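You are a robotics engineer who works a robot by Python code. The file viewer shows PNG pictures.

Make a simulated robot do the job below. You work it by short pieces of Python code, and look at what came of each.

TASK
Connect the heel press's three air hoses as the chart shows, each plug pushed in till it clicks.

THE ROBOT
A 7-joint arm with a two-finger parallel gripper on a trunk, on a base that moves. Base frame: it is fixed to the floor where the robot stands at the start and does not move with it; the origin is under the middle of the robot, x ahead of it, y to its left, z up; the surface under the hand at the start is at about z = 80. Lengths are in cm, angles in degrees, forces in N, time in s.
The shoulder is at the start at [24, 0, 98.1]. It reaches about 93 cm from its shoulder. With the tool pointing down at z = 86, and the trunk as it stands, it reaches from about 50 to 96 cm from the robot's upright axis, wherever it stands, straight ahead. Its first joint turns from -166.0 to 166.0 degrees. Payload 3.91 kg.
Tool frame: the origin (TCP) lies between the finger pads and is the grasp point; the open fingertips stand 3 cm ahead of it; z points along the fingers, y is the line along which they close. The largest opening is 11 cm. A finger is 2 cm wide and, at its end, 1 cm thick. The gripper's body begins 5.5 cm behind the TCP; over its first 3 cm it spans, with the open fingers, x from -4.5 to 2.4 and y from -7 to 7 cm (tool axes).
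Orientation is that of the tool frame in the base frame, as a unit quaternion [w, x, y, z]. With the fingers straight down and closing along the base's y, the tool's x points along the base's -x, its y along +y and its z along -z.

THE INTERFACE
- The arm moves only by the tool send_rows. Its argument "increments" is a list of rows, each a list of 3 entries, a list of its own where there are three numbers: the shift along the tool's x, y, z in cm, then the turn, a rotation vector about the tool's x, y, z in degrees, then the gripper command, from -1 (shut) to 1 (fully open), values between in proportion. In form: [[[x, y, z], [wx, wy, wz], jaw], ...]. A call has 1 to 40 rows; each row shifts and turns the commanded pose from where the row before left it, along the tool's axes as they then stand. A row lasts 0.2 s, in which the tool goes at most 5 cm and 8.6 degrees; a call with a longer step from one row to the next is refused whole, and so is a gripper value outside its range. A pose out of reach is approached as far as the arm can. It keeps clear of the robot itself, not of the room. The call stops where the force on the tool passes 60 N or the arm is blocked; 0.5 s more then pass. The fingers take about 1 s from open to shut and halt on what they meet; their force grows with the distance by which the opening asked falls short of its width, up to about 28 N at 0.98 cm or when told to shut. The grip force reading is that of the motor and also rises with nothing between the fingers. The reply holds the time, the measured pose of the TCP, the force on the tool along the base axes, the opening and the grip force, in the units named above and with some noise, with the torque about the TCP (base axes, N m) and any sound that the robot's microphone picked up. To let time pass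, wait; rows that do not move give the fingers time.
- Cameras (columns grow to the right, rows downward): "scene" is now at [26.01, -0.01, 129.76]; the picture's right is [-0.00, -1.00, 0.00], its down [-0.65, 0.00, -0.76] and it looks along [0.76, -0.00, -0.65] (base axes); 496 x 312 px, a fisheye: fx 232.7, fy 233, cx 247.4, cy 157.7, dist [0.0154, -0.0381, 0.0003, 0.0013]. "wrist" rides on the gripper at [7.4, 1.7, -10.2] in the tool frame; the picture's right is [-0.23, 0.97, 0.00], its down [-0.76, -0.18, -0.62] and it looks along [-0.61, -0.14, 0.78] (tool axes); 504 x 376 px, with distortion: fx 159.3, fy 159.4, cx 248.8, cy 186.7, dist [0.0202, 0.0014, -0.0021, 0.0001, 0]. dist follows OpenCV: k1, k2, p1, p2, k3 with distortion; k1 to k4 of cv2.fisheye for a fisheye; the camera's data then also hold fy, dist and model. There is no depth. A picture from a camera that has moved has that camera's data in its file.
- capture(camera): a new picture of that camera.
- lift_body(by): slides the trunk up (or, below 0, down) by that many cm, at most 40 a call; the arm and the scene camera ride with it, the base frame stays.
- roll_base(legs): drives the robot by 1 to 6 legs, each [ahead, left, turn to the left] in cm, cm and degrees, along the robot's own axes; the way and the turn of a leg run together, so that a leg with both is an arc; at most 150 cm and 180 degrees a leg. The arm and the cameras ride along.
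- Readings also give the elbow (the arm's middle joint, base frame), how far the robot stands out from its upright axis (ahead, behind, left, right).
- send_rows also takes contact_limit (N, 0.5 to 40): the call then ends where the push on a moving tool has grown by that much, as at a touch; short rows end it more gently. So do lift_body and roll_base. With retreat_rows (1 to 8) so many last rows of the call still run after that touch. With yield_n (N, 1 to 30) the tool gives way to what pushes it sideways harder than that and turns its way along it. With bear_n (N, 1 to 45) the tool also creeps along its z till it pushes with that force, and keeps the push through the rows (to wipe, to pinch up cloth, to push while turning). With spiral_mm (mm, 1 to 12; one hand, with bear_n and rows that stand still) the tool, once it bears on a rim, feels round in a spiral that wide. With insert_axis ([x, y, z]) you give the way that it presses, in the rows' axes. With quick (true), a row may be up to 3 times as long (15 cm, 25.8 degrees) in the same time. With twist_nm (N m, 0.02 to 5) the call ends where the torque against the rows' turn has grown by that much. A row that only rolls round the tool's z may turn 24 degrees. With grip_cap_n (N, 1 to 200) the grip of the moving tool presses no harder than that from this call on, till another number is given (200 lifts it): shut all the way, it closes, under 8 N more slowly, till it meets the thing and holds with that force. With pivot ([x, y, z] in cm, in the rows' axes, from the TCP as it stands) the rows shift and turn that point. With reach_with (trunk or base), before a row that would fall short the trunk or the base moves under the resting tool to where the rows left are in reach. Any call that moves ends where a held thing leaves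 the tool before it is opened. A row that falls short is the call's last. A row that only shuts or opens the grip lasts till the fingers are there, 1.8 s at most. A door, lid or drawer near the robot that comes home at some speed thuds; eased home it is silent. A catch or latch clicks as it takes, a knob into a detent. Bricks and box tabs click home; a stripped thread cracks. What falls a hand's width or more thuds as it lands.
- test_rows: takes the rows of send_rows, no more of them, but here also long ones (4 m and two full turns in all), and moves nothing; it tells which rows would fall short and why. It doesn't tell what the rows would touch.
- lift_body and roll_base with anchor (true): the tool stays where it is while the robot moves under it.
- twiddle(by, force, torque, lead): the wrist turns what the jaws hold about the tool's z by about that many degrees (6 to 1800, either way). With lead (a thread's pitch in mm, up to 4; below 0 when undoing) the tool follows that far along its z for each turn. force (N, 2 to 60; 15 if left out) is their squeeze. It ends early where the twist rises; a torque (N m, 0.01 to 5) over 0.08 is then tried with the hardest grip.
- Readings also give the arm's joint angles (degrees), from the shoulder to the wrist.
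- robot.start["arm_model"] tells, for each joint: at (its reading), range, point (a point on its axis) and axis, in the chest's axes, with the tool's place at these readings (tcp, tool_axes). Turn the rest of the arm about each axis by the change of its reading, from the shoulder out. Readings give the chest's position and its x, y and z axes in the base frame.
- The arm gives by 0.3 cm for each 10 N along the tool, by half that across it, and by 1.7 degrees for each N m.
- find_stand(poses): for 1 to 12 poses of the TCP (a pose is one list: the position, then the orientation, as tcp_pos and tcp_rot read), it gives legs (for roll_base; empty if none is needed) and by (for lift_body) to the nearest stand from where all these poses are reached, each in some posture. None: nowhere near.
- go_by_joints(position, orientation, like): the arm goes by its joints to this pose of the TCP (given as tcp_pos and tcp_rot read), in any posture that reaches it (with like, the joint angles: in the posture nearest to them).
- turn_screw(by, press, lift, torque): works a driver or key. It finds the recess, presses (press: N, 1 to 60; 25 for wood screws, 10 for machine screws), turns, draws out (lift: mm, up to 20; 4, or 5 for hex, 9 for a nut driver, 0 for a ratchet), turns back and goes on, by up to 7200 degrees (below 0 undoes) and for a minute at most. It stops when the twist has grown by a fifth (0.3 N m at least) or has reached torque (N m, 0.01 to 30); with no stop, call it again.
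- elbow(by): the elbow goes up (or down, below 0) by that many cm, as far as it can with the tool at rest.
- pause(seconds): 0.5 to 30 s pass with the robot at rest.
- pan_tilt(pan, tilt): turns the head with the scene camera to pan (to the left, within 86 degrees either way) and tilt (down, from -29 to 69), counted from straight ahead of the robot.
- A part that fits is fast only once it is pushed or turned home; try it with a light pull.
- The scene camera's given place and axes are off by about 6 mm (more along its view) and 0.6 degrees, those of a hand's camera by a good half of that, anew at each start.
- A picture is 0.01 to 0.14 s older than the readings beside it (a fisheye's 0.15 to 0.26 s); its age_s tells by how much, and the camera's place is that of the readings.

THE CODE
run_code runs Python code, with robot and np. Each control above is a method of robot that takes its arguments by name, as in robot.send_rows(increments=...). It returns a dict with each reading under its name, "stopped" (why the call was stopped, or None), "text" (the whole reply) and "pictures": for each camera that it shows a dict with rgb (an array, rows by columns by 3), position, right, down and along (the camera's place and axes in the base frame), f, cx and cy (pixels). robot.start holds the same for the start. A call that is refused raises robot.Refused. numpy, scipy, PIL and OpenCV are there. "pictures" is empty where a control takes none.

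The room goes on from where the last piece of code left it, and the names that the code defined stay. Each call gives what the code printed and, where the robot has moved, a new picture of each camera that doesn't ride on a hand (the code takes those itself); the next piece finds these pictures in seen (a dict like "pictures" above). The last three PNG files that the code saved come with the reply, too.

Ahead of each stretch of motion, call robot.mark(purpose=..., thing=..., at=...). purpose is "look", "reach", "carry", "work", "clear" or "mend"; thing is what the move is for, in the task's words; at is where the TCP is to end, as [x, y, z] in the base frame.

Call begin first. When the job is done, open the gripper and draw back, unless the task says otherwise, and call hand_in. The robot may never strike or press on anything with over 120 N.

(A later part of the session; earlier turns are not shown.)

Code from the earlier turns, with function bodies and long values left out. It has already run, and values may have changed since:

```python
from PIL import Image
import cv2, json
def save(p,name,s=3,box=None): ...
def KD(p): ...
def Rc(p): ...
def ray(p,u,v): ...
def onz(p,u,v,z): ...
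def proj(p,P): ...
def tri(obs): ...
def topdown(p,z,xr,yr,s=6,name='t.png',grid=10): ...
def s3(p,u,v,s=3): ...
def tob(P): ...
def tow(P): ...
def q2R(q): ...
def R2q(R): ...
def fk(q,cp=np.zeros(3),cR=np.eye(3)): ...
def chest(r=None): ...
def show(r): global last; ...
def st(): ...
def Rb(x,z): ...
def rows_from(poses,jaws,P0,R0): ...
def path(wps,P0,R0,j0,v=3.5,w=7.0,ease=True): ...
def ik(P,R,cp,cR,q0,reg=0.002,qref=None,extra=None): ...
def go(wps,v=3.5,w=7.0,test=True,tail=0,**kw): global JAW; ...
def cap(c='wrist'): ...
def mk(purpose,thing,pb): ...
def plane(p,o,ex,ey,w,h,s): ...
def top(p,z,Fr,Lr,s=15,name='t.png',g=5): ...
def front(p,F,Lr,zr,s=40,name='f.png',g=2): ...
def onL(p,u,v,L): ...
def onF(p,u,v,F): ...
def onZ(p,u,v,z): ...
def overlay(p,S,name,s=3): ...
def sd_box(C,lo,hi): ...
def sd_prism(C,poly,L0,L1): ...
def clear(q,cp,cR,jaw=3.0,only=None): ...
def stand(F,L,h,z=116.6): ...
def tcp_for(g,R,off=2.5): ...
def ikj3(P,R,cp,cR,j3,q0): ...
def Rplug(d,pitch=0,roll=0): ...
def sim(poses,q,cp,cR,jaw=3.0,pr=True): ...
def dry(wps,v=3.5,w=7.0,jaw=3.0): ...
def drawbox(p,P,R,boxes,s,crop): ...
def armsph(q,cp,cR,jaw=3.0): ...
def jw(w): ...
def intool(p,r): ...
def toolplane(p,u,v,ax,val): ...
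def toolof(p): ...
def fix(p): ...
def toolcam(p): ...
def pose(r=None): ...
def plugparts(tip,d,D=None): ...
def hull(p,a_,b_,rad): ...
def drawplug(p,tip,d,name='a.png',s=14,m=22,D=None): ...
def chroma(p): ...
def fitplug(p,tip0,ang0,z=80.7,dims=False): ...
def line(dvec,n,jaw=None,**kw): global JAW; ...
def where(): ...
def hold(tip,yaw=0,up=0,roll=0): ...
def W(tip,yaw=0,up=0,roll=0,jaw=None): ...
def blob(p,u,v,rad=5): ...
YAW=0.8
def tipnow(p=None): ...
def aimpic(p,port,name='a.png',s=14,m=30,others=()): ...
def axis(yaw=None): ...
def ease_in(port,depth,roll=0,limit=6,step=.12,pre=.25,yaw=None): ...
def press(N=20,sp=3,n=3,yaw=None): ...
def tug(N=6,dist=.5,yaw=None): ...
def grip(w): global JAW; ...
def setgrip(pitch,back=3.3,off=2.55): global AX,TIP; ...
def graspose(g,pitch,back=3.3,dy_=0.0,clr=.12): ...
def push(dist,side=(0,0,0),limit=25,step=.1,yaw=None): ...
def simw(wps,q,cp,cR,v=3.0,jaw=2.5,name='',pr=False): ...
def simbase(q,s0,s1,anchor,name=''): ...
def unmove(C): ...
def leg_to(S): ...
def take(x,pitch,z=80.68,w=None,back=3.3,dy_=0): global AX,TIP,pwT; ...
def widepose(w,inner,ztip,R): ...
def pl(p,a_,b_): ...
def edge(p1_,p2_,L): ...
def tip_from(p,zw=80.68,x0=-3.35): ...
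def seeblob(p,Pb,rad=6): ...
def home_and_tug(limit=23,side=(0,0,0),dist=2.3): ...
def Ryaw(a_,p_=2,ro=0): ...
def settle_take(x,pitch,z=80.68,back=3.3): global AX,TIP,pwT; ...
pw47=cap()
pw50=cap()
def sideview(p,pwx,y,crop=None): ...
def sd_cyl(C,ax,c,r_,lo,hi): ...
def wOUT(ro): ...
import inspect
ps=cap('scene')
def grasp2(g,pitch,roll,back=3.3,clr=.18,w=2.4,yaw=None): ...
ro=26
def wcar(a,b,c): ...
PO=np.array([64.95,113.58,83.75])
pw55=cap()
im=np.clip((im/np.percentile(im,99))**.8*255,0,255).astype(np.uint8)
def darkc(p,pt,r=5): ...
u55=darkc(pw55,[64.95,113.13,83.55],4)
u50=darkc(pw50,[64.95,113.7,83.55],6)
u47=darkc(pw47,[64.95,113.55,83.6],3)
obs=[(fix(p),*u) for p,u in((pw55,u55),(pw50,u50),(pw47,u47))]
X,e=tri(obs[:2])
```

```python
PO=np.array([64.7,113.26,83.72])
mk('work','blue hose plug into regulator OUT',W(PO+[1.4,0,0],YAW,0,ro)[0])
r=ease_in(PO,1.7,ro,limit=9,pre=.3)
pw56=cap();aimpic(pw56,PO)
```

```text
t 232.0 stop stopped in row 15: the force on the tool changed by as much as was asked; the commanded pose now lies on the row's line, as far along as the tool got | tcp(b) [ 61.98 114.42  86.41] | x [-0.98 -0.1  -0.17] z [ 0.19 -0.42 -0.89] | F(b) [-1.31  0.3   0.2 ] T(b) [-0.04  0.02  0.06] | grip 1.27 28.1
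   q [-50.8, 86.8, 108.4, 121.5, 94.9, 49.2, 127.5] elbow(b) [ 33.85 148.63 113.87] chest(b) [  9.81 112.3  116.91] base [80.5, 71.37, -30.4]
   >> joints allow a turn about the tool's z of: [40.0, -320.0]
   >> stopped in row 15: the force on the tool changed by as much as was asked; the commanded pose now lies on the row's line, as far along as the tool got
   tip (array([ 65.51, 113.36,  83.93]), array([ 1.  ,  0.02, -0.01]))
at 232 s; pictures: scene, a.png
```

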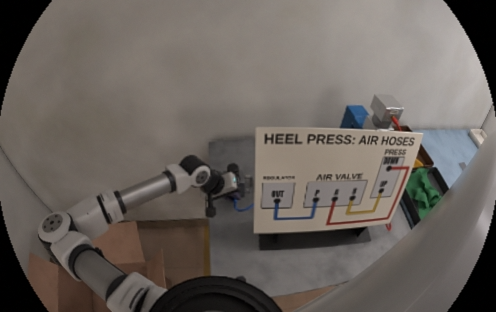

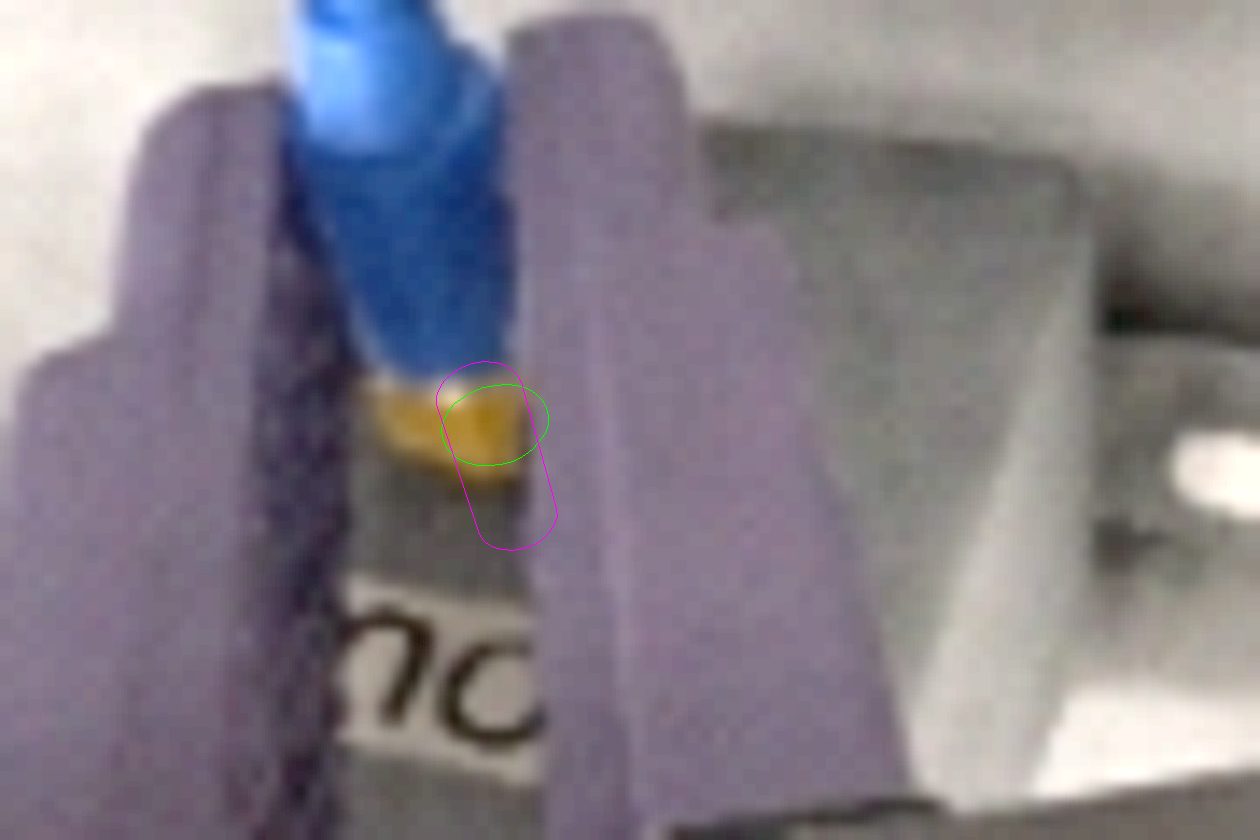

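```python
ok=home_and_tug()
print(ok)
pw57=cap();aimpic(pw57,PO);save(pw57,'w57.png',2)
```

```text
t 234.9 stop stopped in row 12: the force on the tool changed by as much as was asked; the commanded pose now lies on the row's line, as far along as the tool got | tcp(b) [ 62.54 114.45  86.4 ] | x [-0.98 -0.1  -0.15] z [ 0.18 -0.42 -0.89] | F(b) [-4.88  2.88 -1.4 ] T(b) [0.09 0.09 0.08] | grip 1.27 28.0
   q [-49.5, 87.0, 108.0, 119.9, 93.2, 50.2, 128.4] elbow(b) [ 34.8  148.42 113.85] chest(b) [  9.81 112.31 116.91] base [80.51, 71.36, -30.4]
   >> joints allow a turn about the tool's z of: [40.0, -320.0]
   >> heard: snap
   >> stopped in row 12: the force on the tool changed by as much as was asked; the commanded pose now lies on the row's line, as far along as the tool got
   tip (array([ 66.11, 113.38,  83.98]), array([ 1.  ,  0.01, -0.03]))
t 237.6 stop stopped in row 10: the force on the tool changed by as much as was asked; the commanded pose now lies on the row's line, as far along as the tool got | tcp(b) [ 62.48 114.46  86.38] | x [-0.98 -0.1  -0.17] z [ 0.2  -0.42 -0.89] | F(b) [ 3.3   0.38 -5.8 ] T(b) [0.02 0.1  0.07] | grip 1.27 28.0
   q [-50.2, 86.8, 108.2, 120.7, 94.6, 49.2, 127.8] elbow(b) [ 34.37 148.48 113.91] chest(b) [  9.87 112.3  116.9 ] base [80.5, 71.38, -30.3]
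   >> joints allow a turn about the tool's z of: [40.0, -320.0]
   >> stopped in row 10: the force on the tool changed by as much as was asked; the commanded pose now lies on the row's line, as far along as the tool got
moved [-0.03  0.02  0.01]
True
at 238 s; pictures: scene, a.png, w57.png
```

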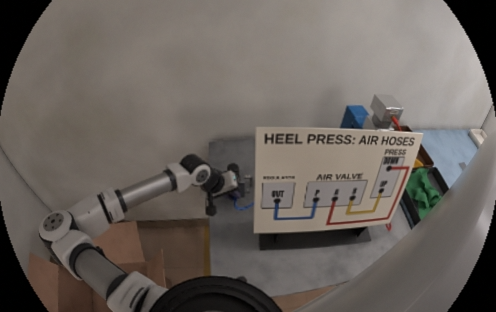

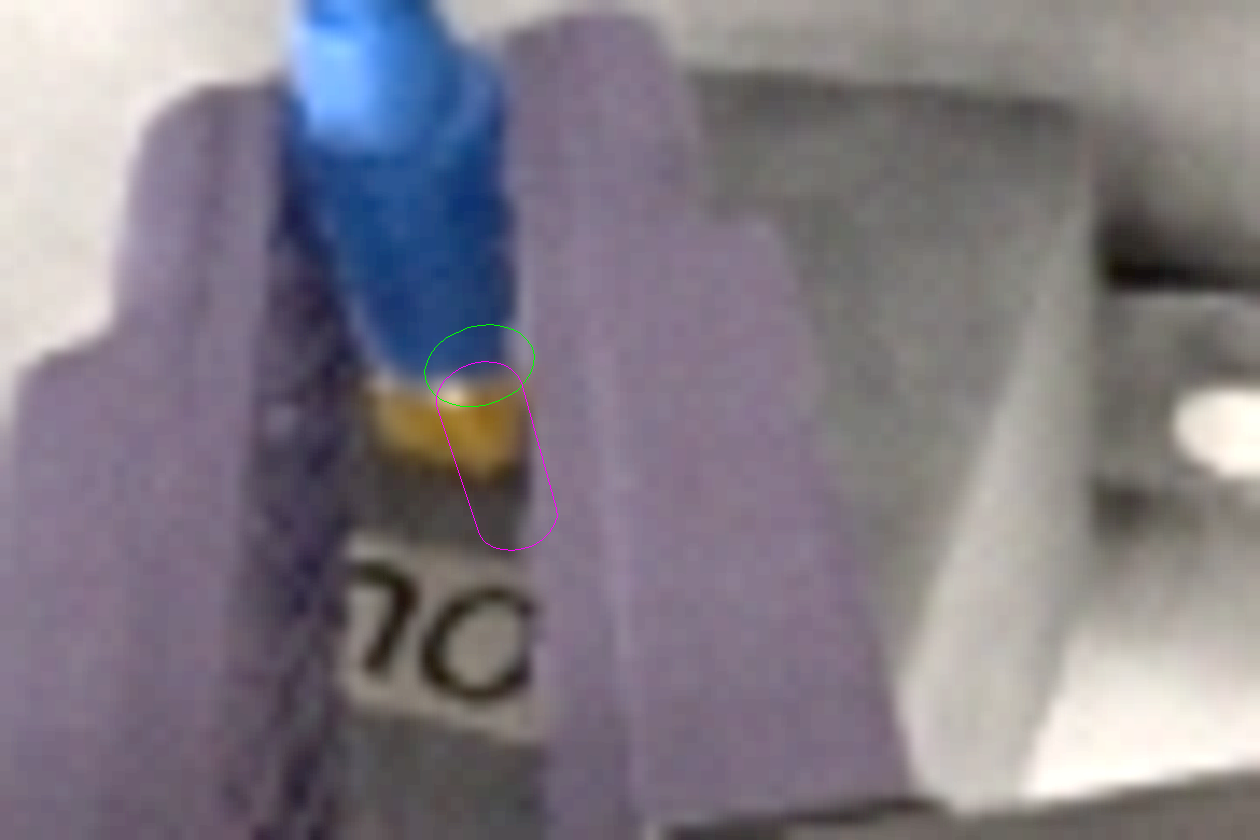

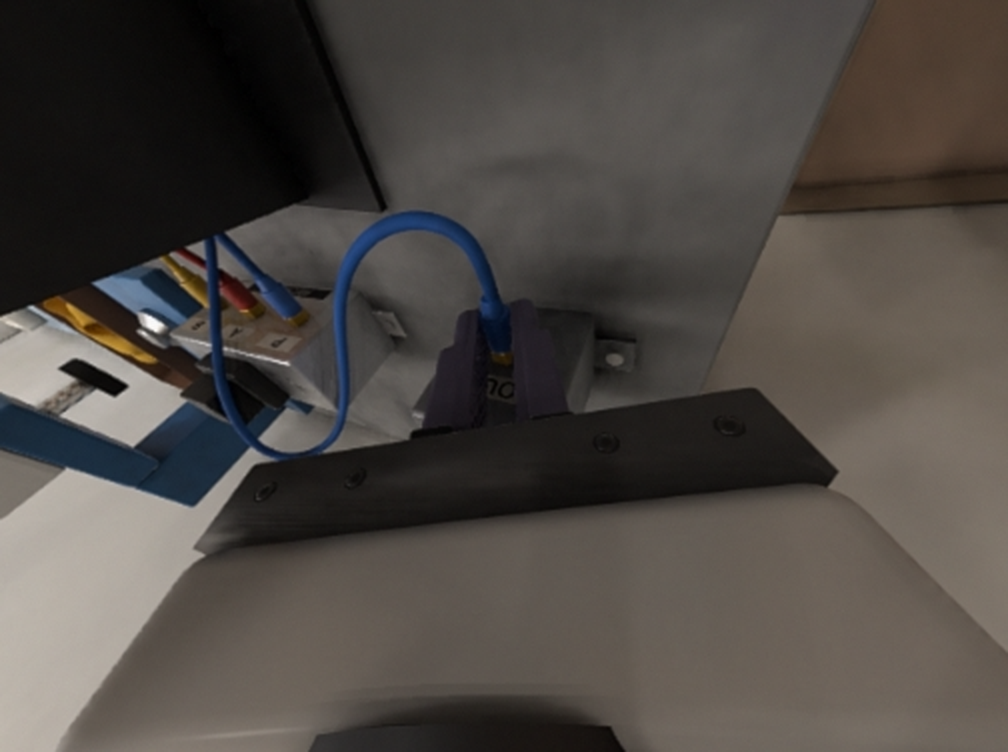

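```python
P,R=pose();Pb=tob(P);zb=tob(R[:,2])
Rend=W(PO,8,0,34)[1]
wp=[(Pb-zb*4+[-.3,0,0],R,jw(2.9)),(Pb-zb*11,R,jw(6)),(np.array([66,124,104.]),Rend,1.0)]
o=dry(wp,2.8,jaw=6)
rows,poses=path(wp,P,R,jw(2.8),2.8,7)
for rw,(Pp,Rp),oo in zip(rows,poses,o):
    w_=(rw[2]+1)/2*11
    print(tob(Pp),round(w_,1),clear(oo[0],*chest(),w_,('fi',)))
```

```text
0 [ 62.1  114.88  87.24] [-51.  88. 107. 122.  93.  50. 128.] (11.0, 'wr', 'chart') (1.8, 'bo', 'knob') err 0.0
3 [ 60.47 117.96  93.81] [-58.  93. 100. 126.  83.  54. 133.] (13.3, 'wr', 'chart') (9.0, 'bo', 'knob') err 0.0
6 [ 61.73 121.46 100.22] [-63.  94.  91. 123.  72.  59. 138.] (17.7, 'wr', 'chart') (12.1, 'bo', 'chart') err 0.0
9 [ 66. 124. 104.] [-61.  93.  87. 113.  66.  62. 141.] (21.6, 'wr', 'chart') (16.1, 'bo', 'chart') err 0.0
min (11.0, 'wr', 'chart') (1.8, 'bo', 'knob')
10 rows; every row is in reach
[ 62.1  114.88  87.24] 2.8 (1.7, 'fi', 'gauge')
[ 61.55 115.71  88.98] 2.9 (2.2, 'fi', 'gauge')
[ 60.98 116.83  91.36] 3.6 (2.8, 'fi', 'gauge')
[ 60.47 117.96  93.81] 4.8 (4.5, 'fi', 'gauge')
[ 60.23 119.11  96.11] 6.0 (6.6, 'fi', 'gauge')
[ 60.61 120.28  98.22] 7.2 (8.5, 'fi', 'gauge')
[ 61.73 121.46 100.22] 8.4 (10.2, 'fi', 'knob')
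[ 63.48 122.66 102.1 ] 9.6 (11.9, 'fi', 'knob')
[ 65.14 123.57 103.42] 10.6 (13.4, 'fi', 'knob')
[ 66. 124. 104.] 11.0 (14.1, 'fi', 'knob')
at 238 s; pictures: scene
```

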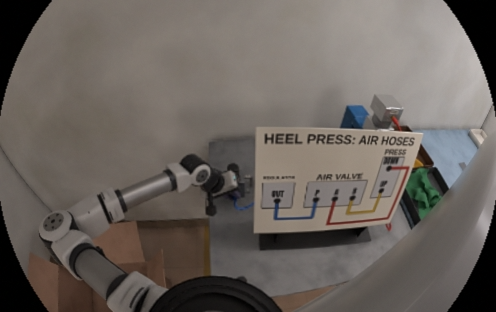

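```python
mk('clear','blue hose plug at regulator OUT',[66,124,104])
grip(2.8)
P,R=pose();Pb=tob(P);zb=tob(R[:,2])
wp=[(Pb-zb*4+[-.3,0,0],R,jw(2.9)),(Pb-zb*11,R,jw(6)),(np.array([66,124,104.]),Rend,1.0)]
r=go(wp,v=2.6,w=6)
pw58=cap();save(pw58,'w58.png',2.5);ps58=cap('scene');save(ps58,'s58.png',2.5)
```

```text
t 239.8 stop None | tcp(b) [ 62.47 114.53  86.84] | x [-0.98 -0.1  -0.17] z [ 0.2  -0.42 -0.88] | F(b) [-0.46 -0.4  -0.3 ] T(b) [ 0.03  0.   -0.01] | grip 2.76 0.1
   q [-50.3, 87.1, 107.7, 120.8, 94.0, 49.4, 128.0] elbow(b) [ 34.21 148.67 114.08] chest(b) [  9.81 112.29 116.91] base [80.5, 71.38, -30.4]
   >> mean force: [0.09, 0.08, -0.05]
   >> joints allow a turn about the tool's z of: [40.0, -300.0]
t 243.1 stop None | tcp(b) [ 66.01 123.99 103.69] | x [-0.96 -0.24 -0.16] z [ 0.27 -0.52 -0.81] | F(b) [-0.09  0.2   0.1 ] T(b) [ 0.01  0.01 -0.01] | grip 10.96 0.1
   q [-60.9, 92.7, 86.6, 113.3, 66.9, 61.6, 141.0] elbow(b) [ 28.3  150.81 118.85] chest(b) [  9.83 112.3  116.91] base [80.5, 71.38, -30.4]
   >> joints allow a turn about the tool's z of: [30.0, -340.0]
at 243 s; pictures: scene, w58.png, s58.png
```

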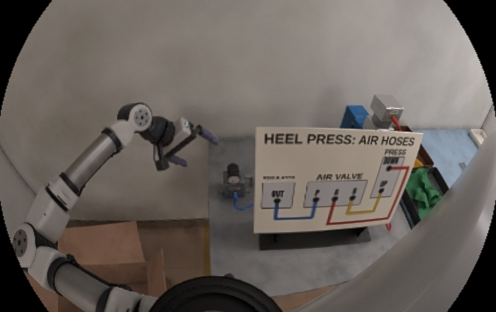

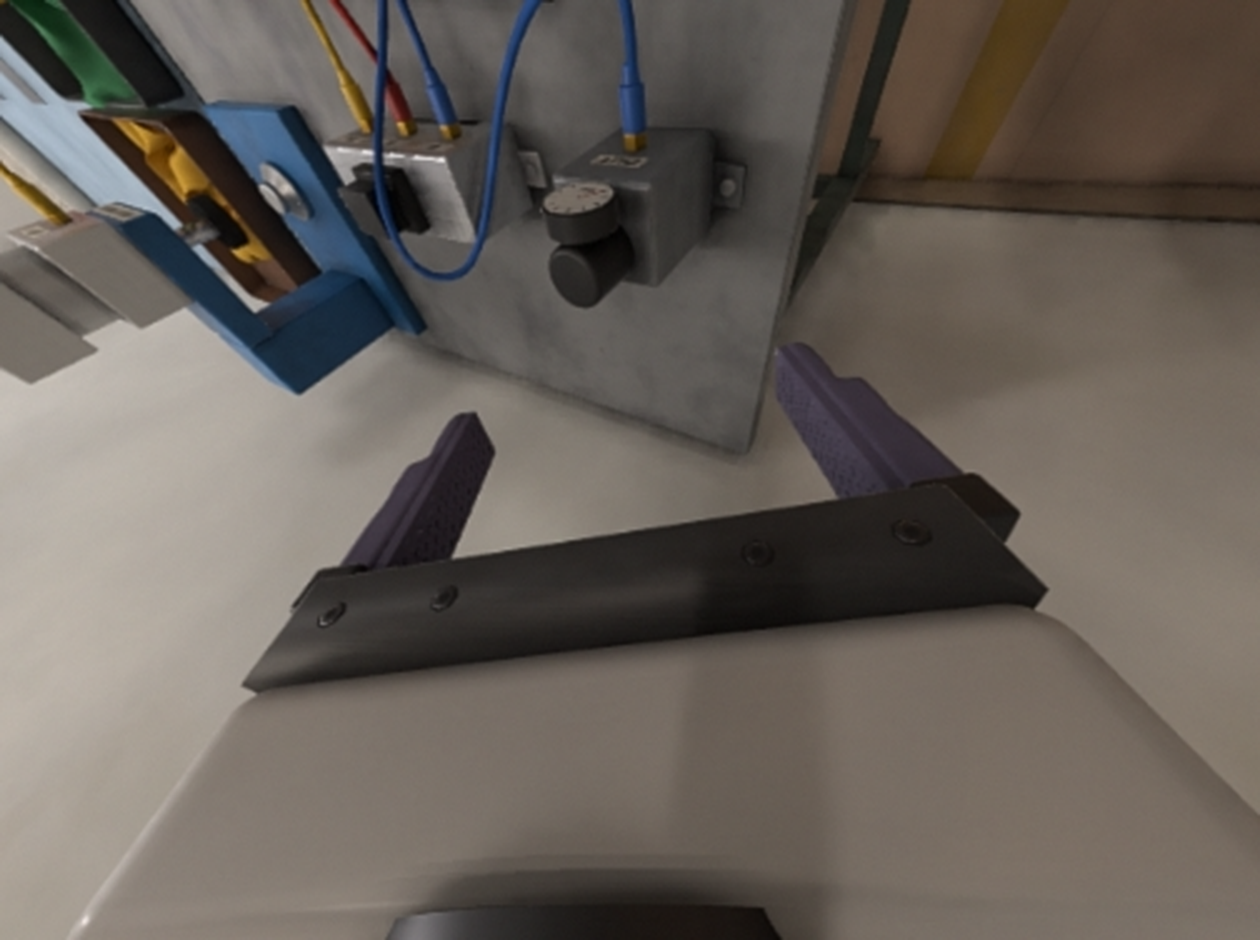

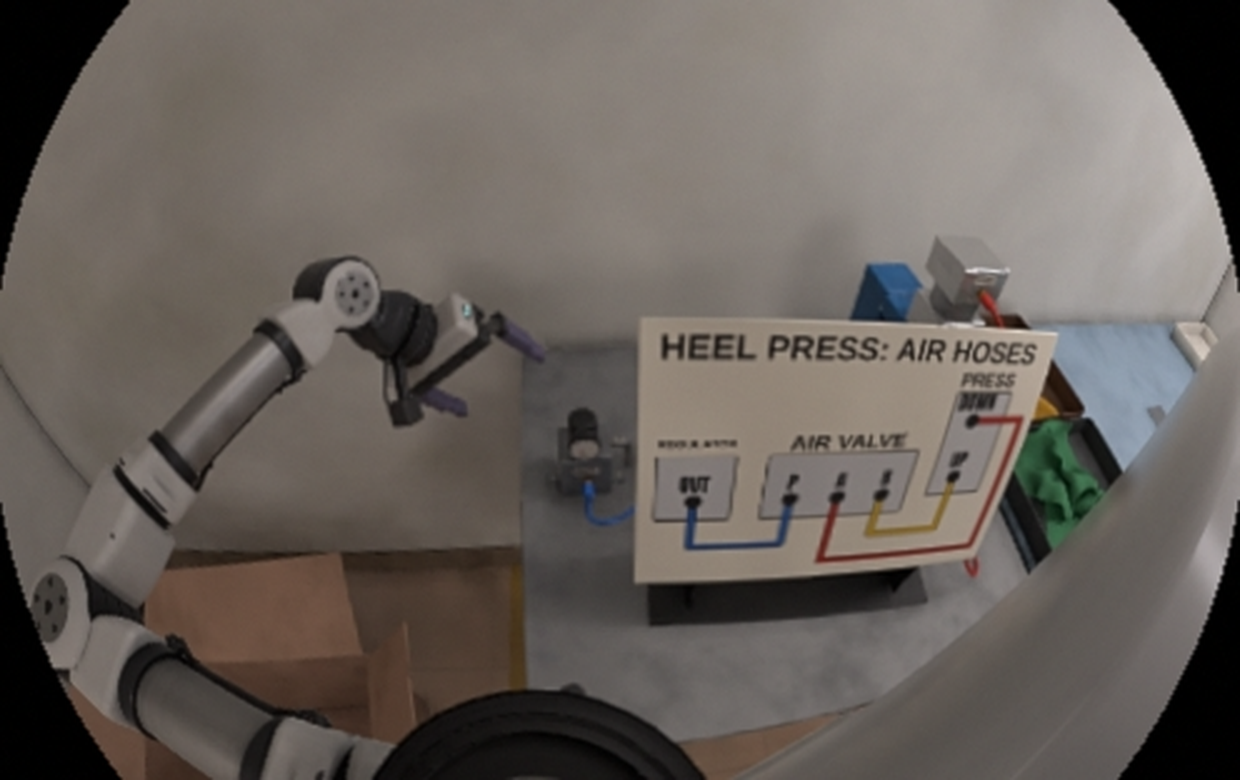

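```python
save(pw58,'a.png',8,(110,0,290,90))
def crop(p,box,s): return np.array(Image.fromarray(p['rgb']).crop(box).resize(((box[2]-box[0])*s,(box[3]-box[1])*s),Image.BICUBIC))
Image.fromarray(np.hstack([crop(pw58,(0,50,70,120),9),crop(ps58,(355,80,425,150),9)])).save('b.png')
g0=cv2.cvtColor(ps['rgb'],cv2.COLOR_RGB2GRAY).astype(np.float32)[120:255,250:430];g1=cv2.cvtColor(ps58['rgb'],cv2.COLOR_RGB2GRAY).astype(np.float32)[120:255,250:430]
print('chart shift px',cv2.phaseCorrelate(g0,g1))
```

```text
chart shift px ((-0.12288765930388479, 0.3071212825792742), 0.9274509621451421)
at 243 s; pictures: a.png, b.png
```

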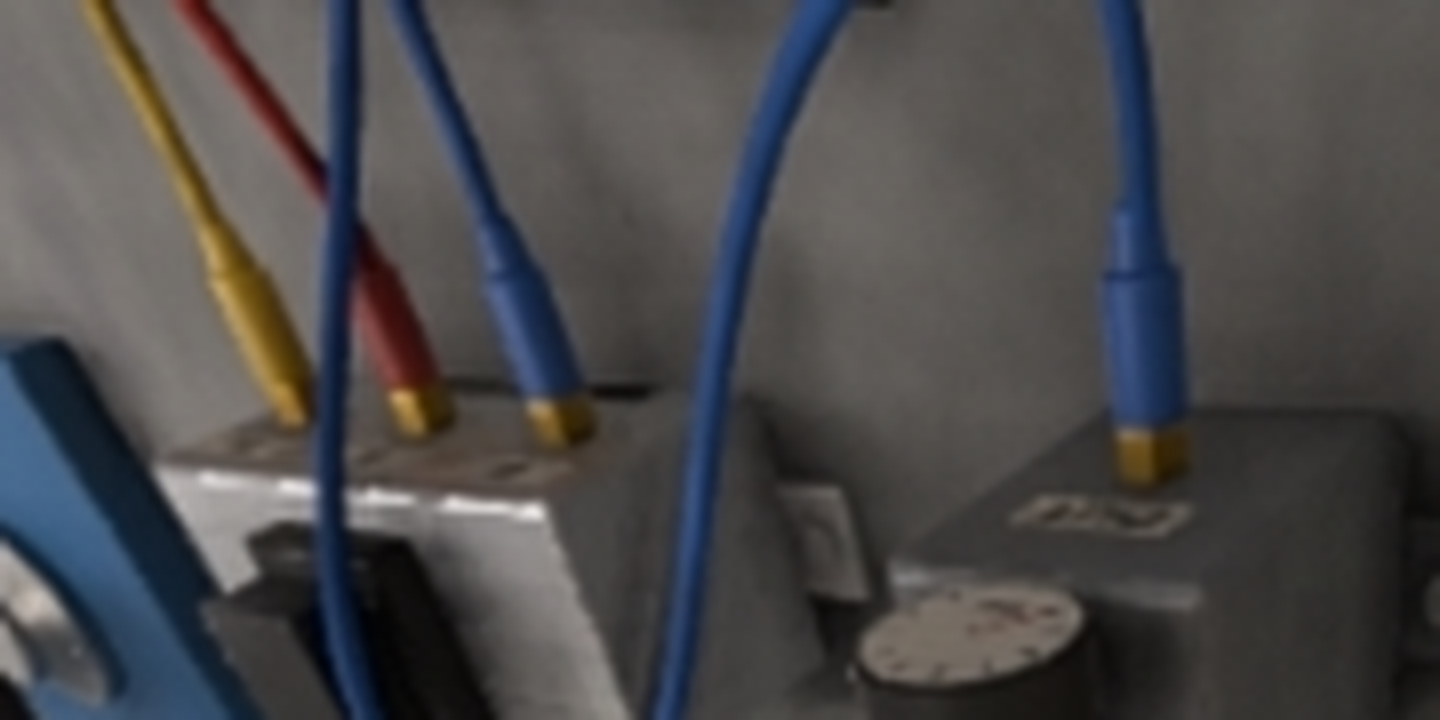

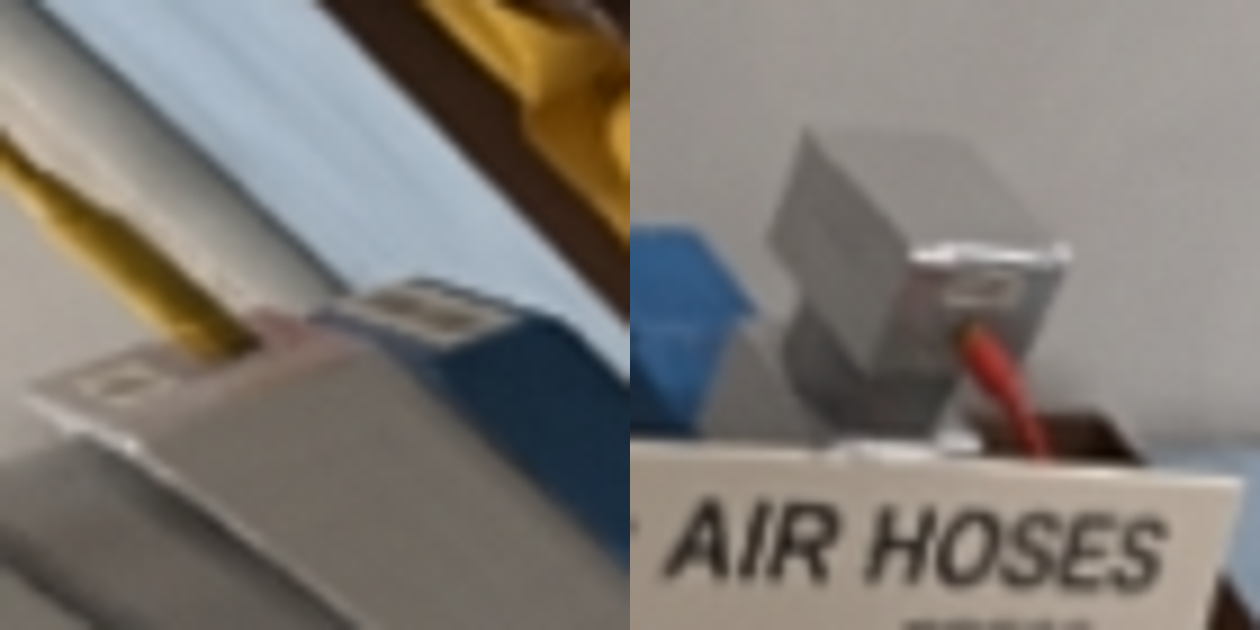

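Request:
hand_in()

```text
Handed in.
```

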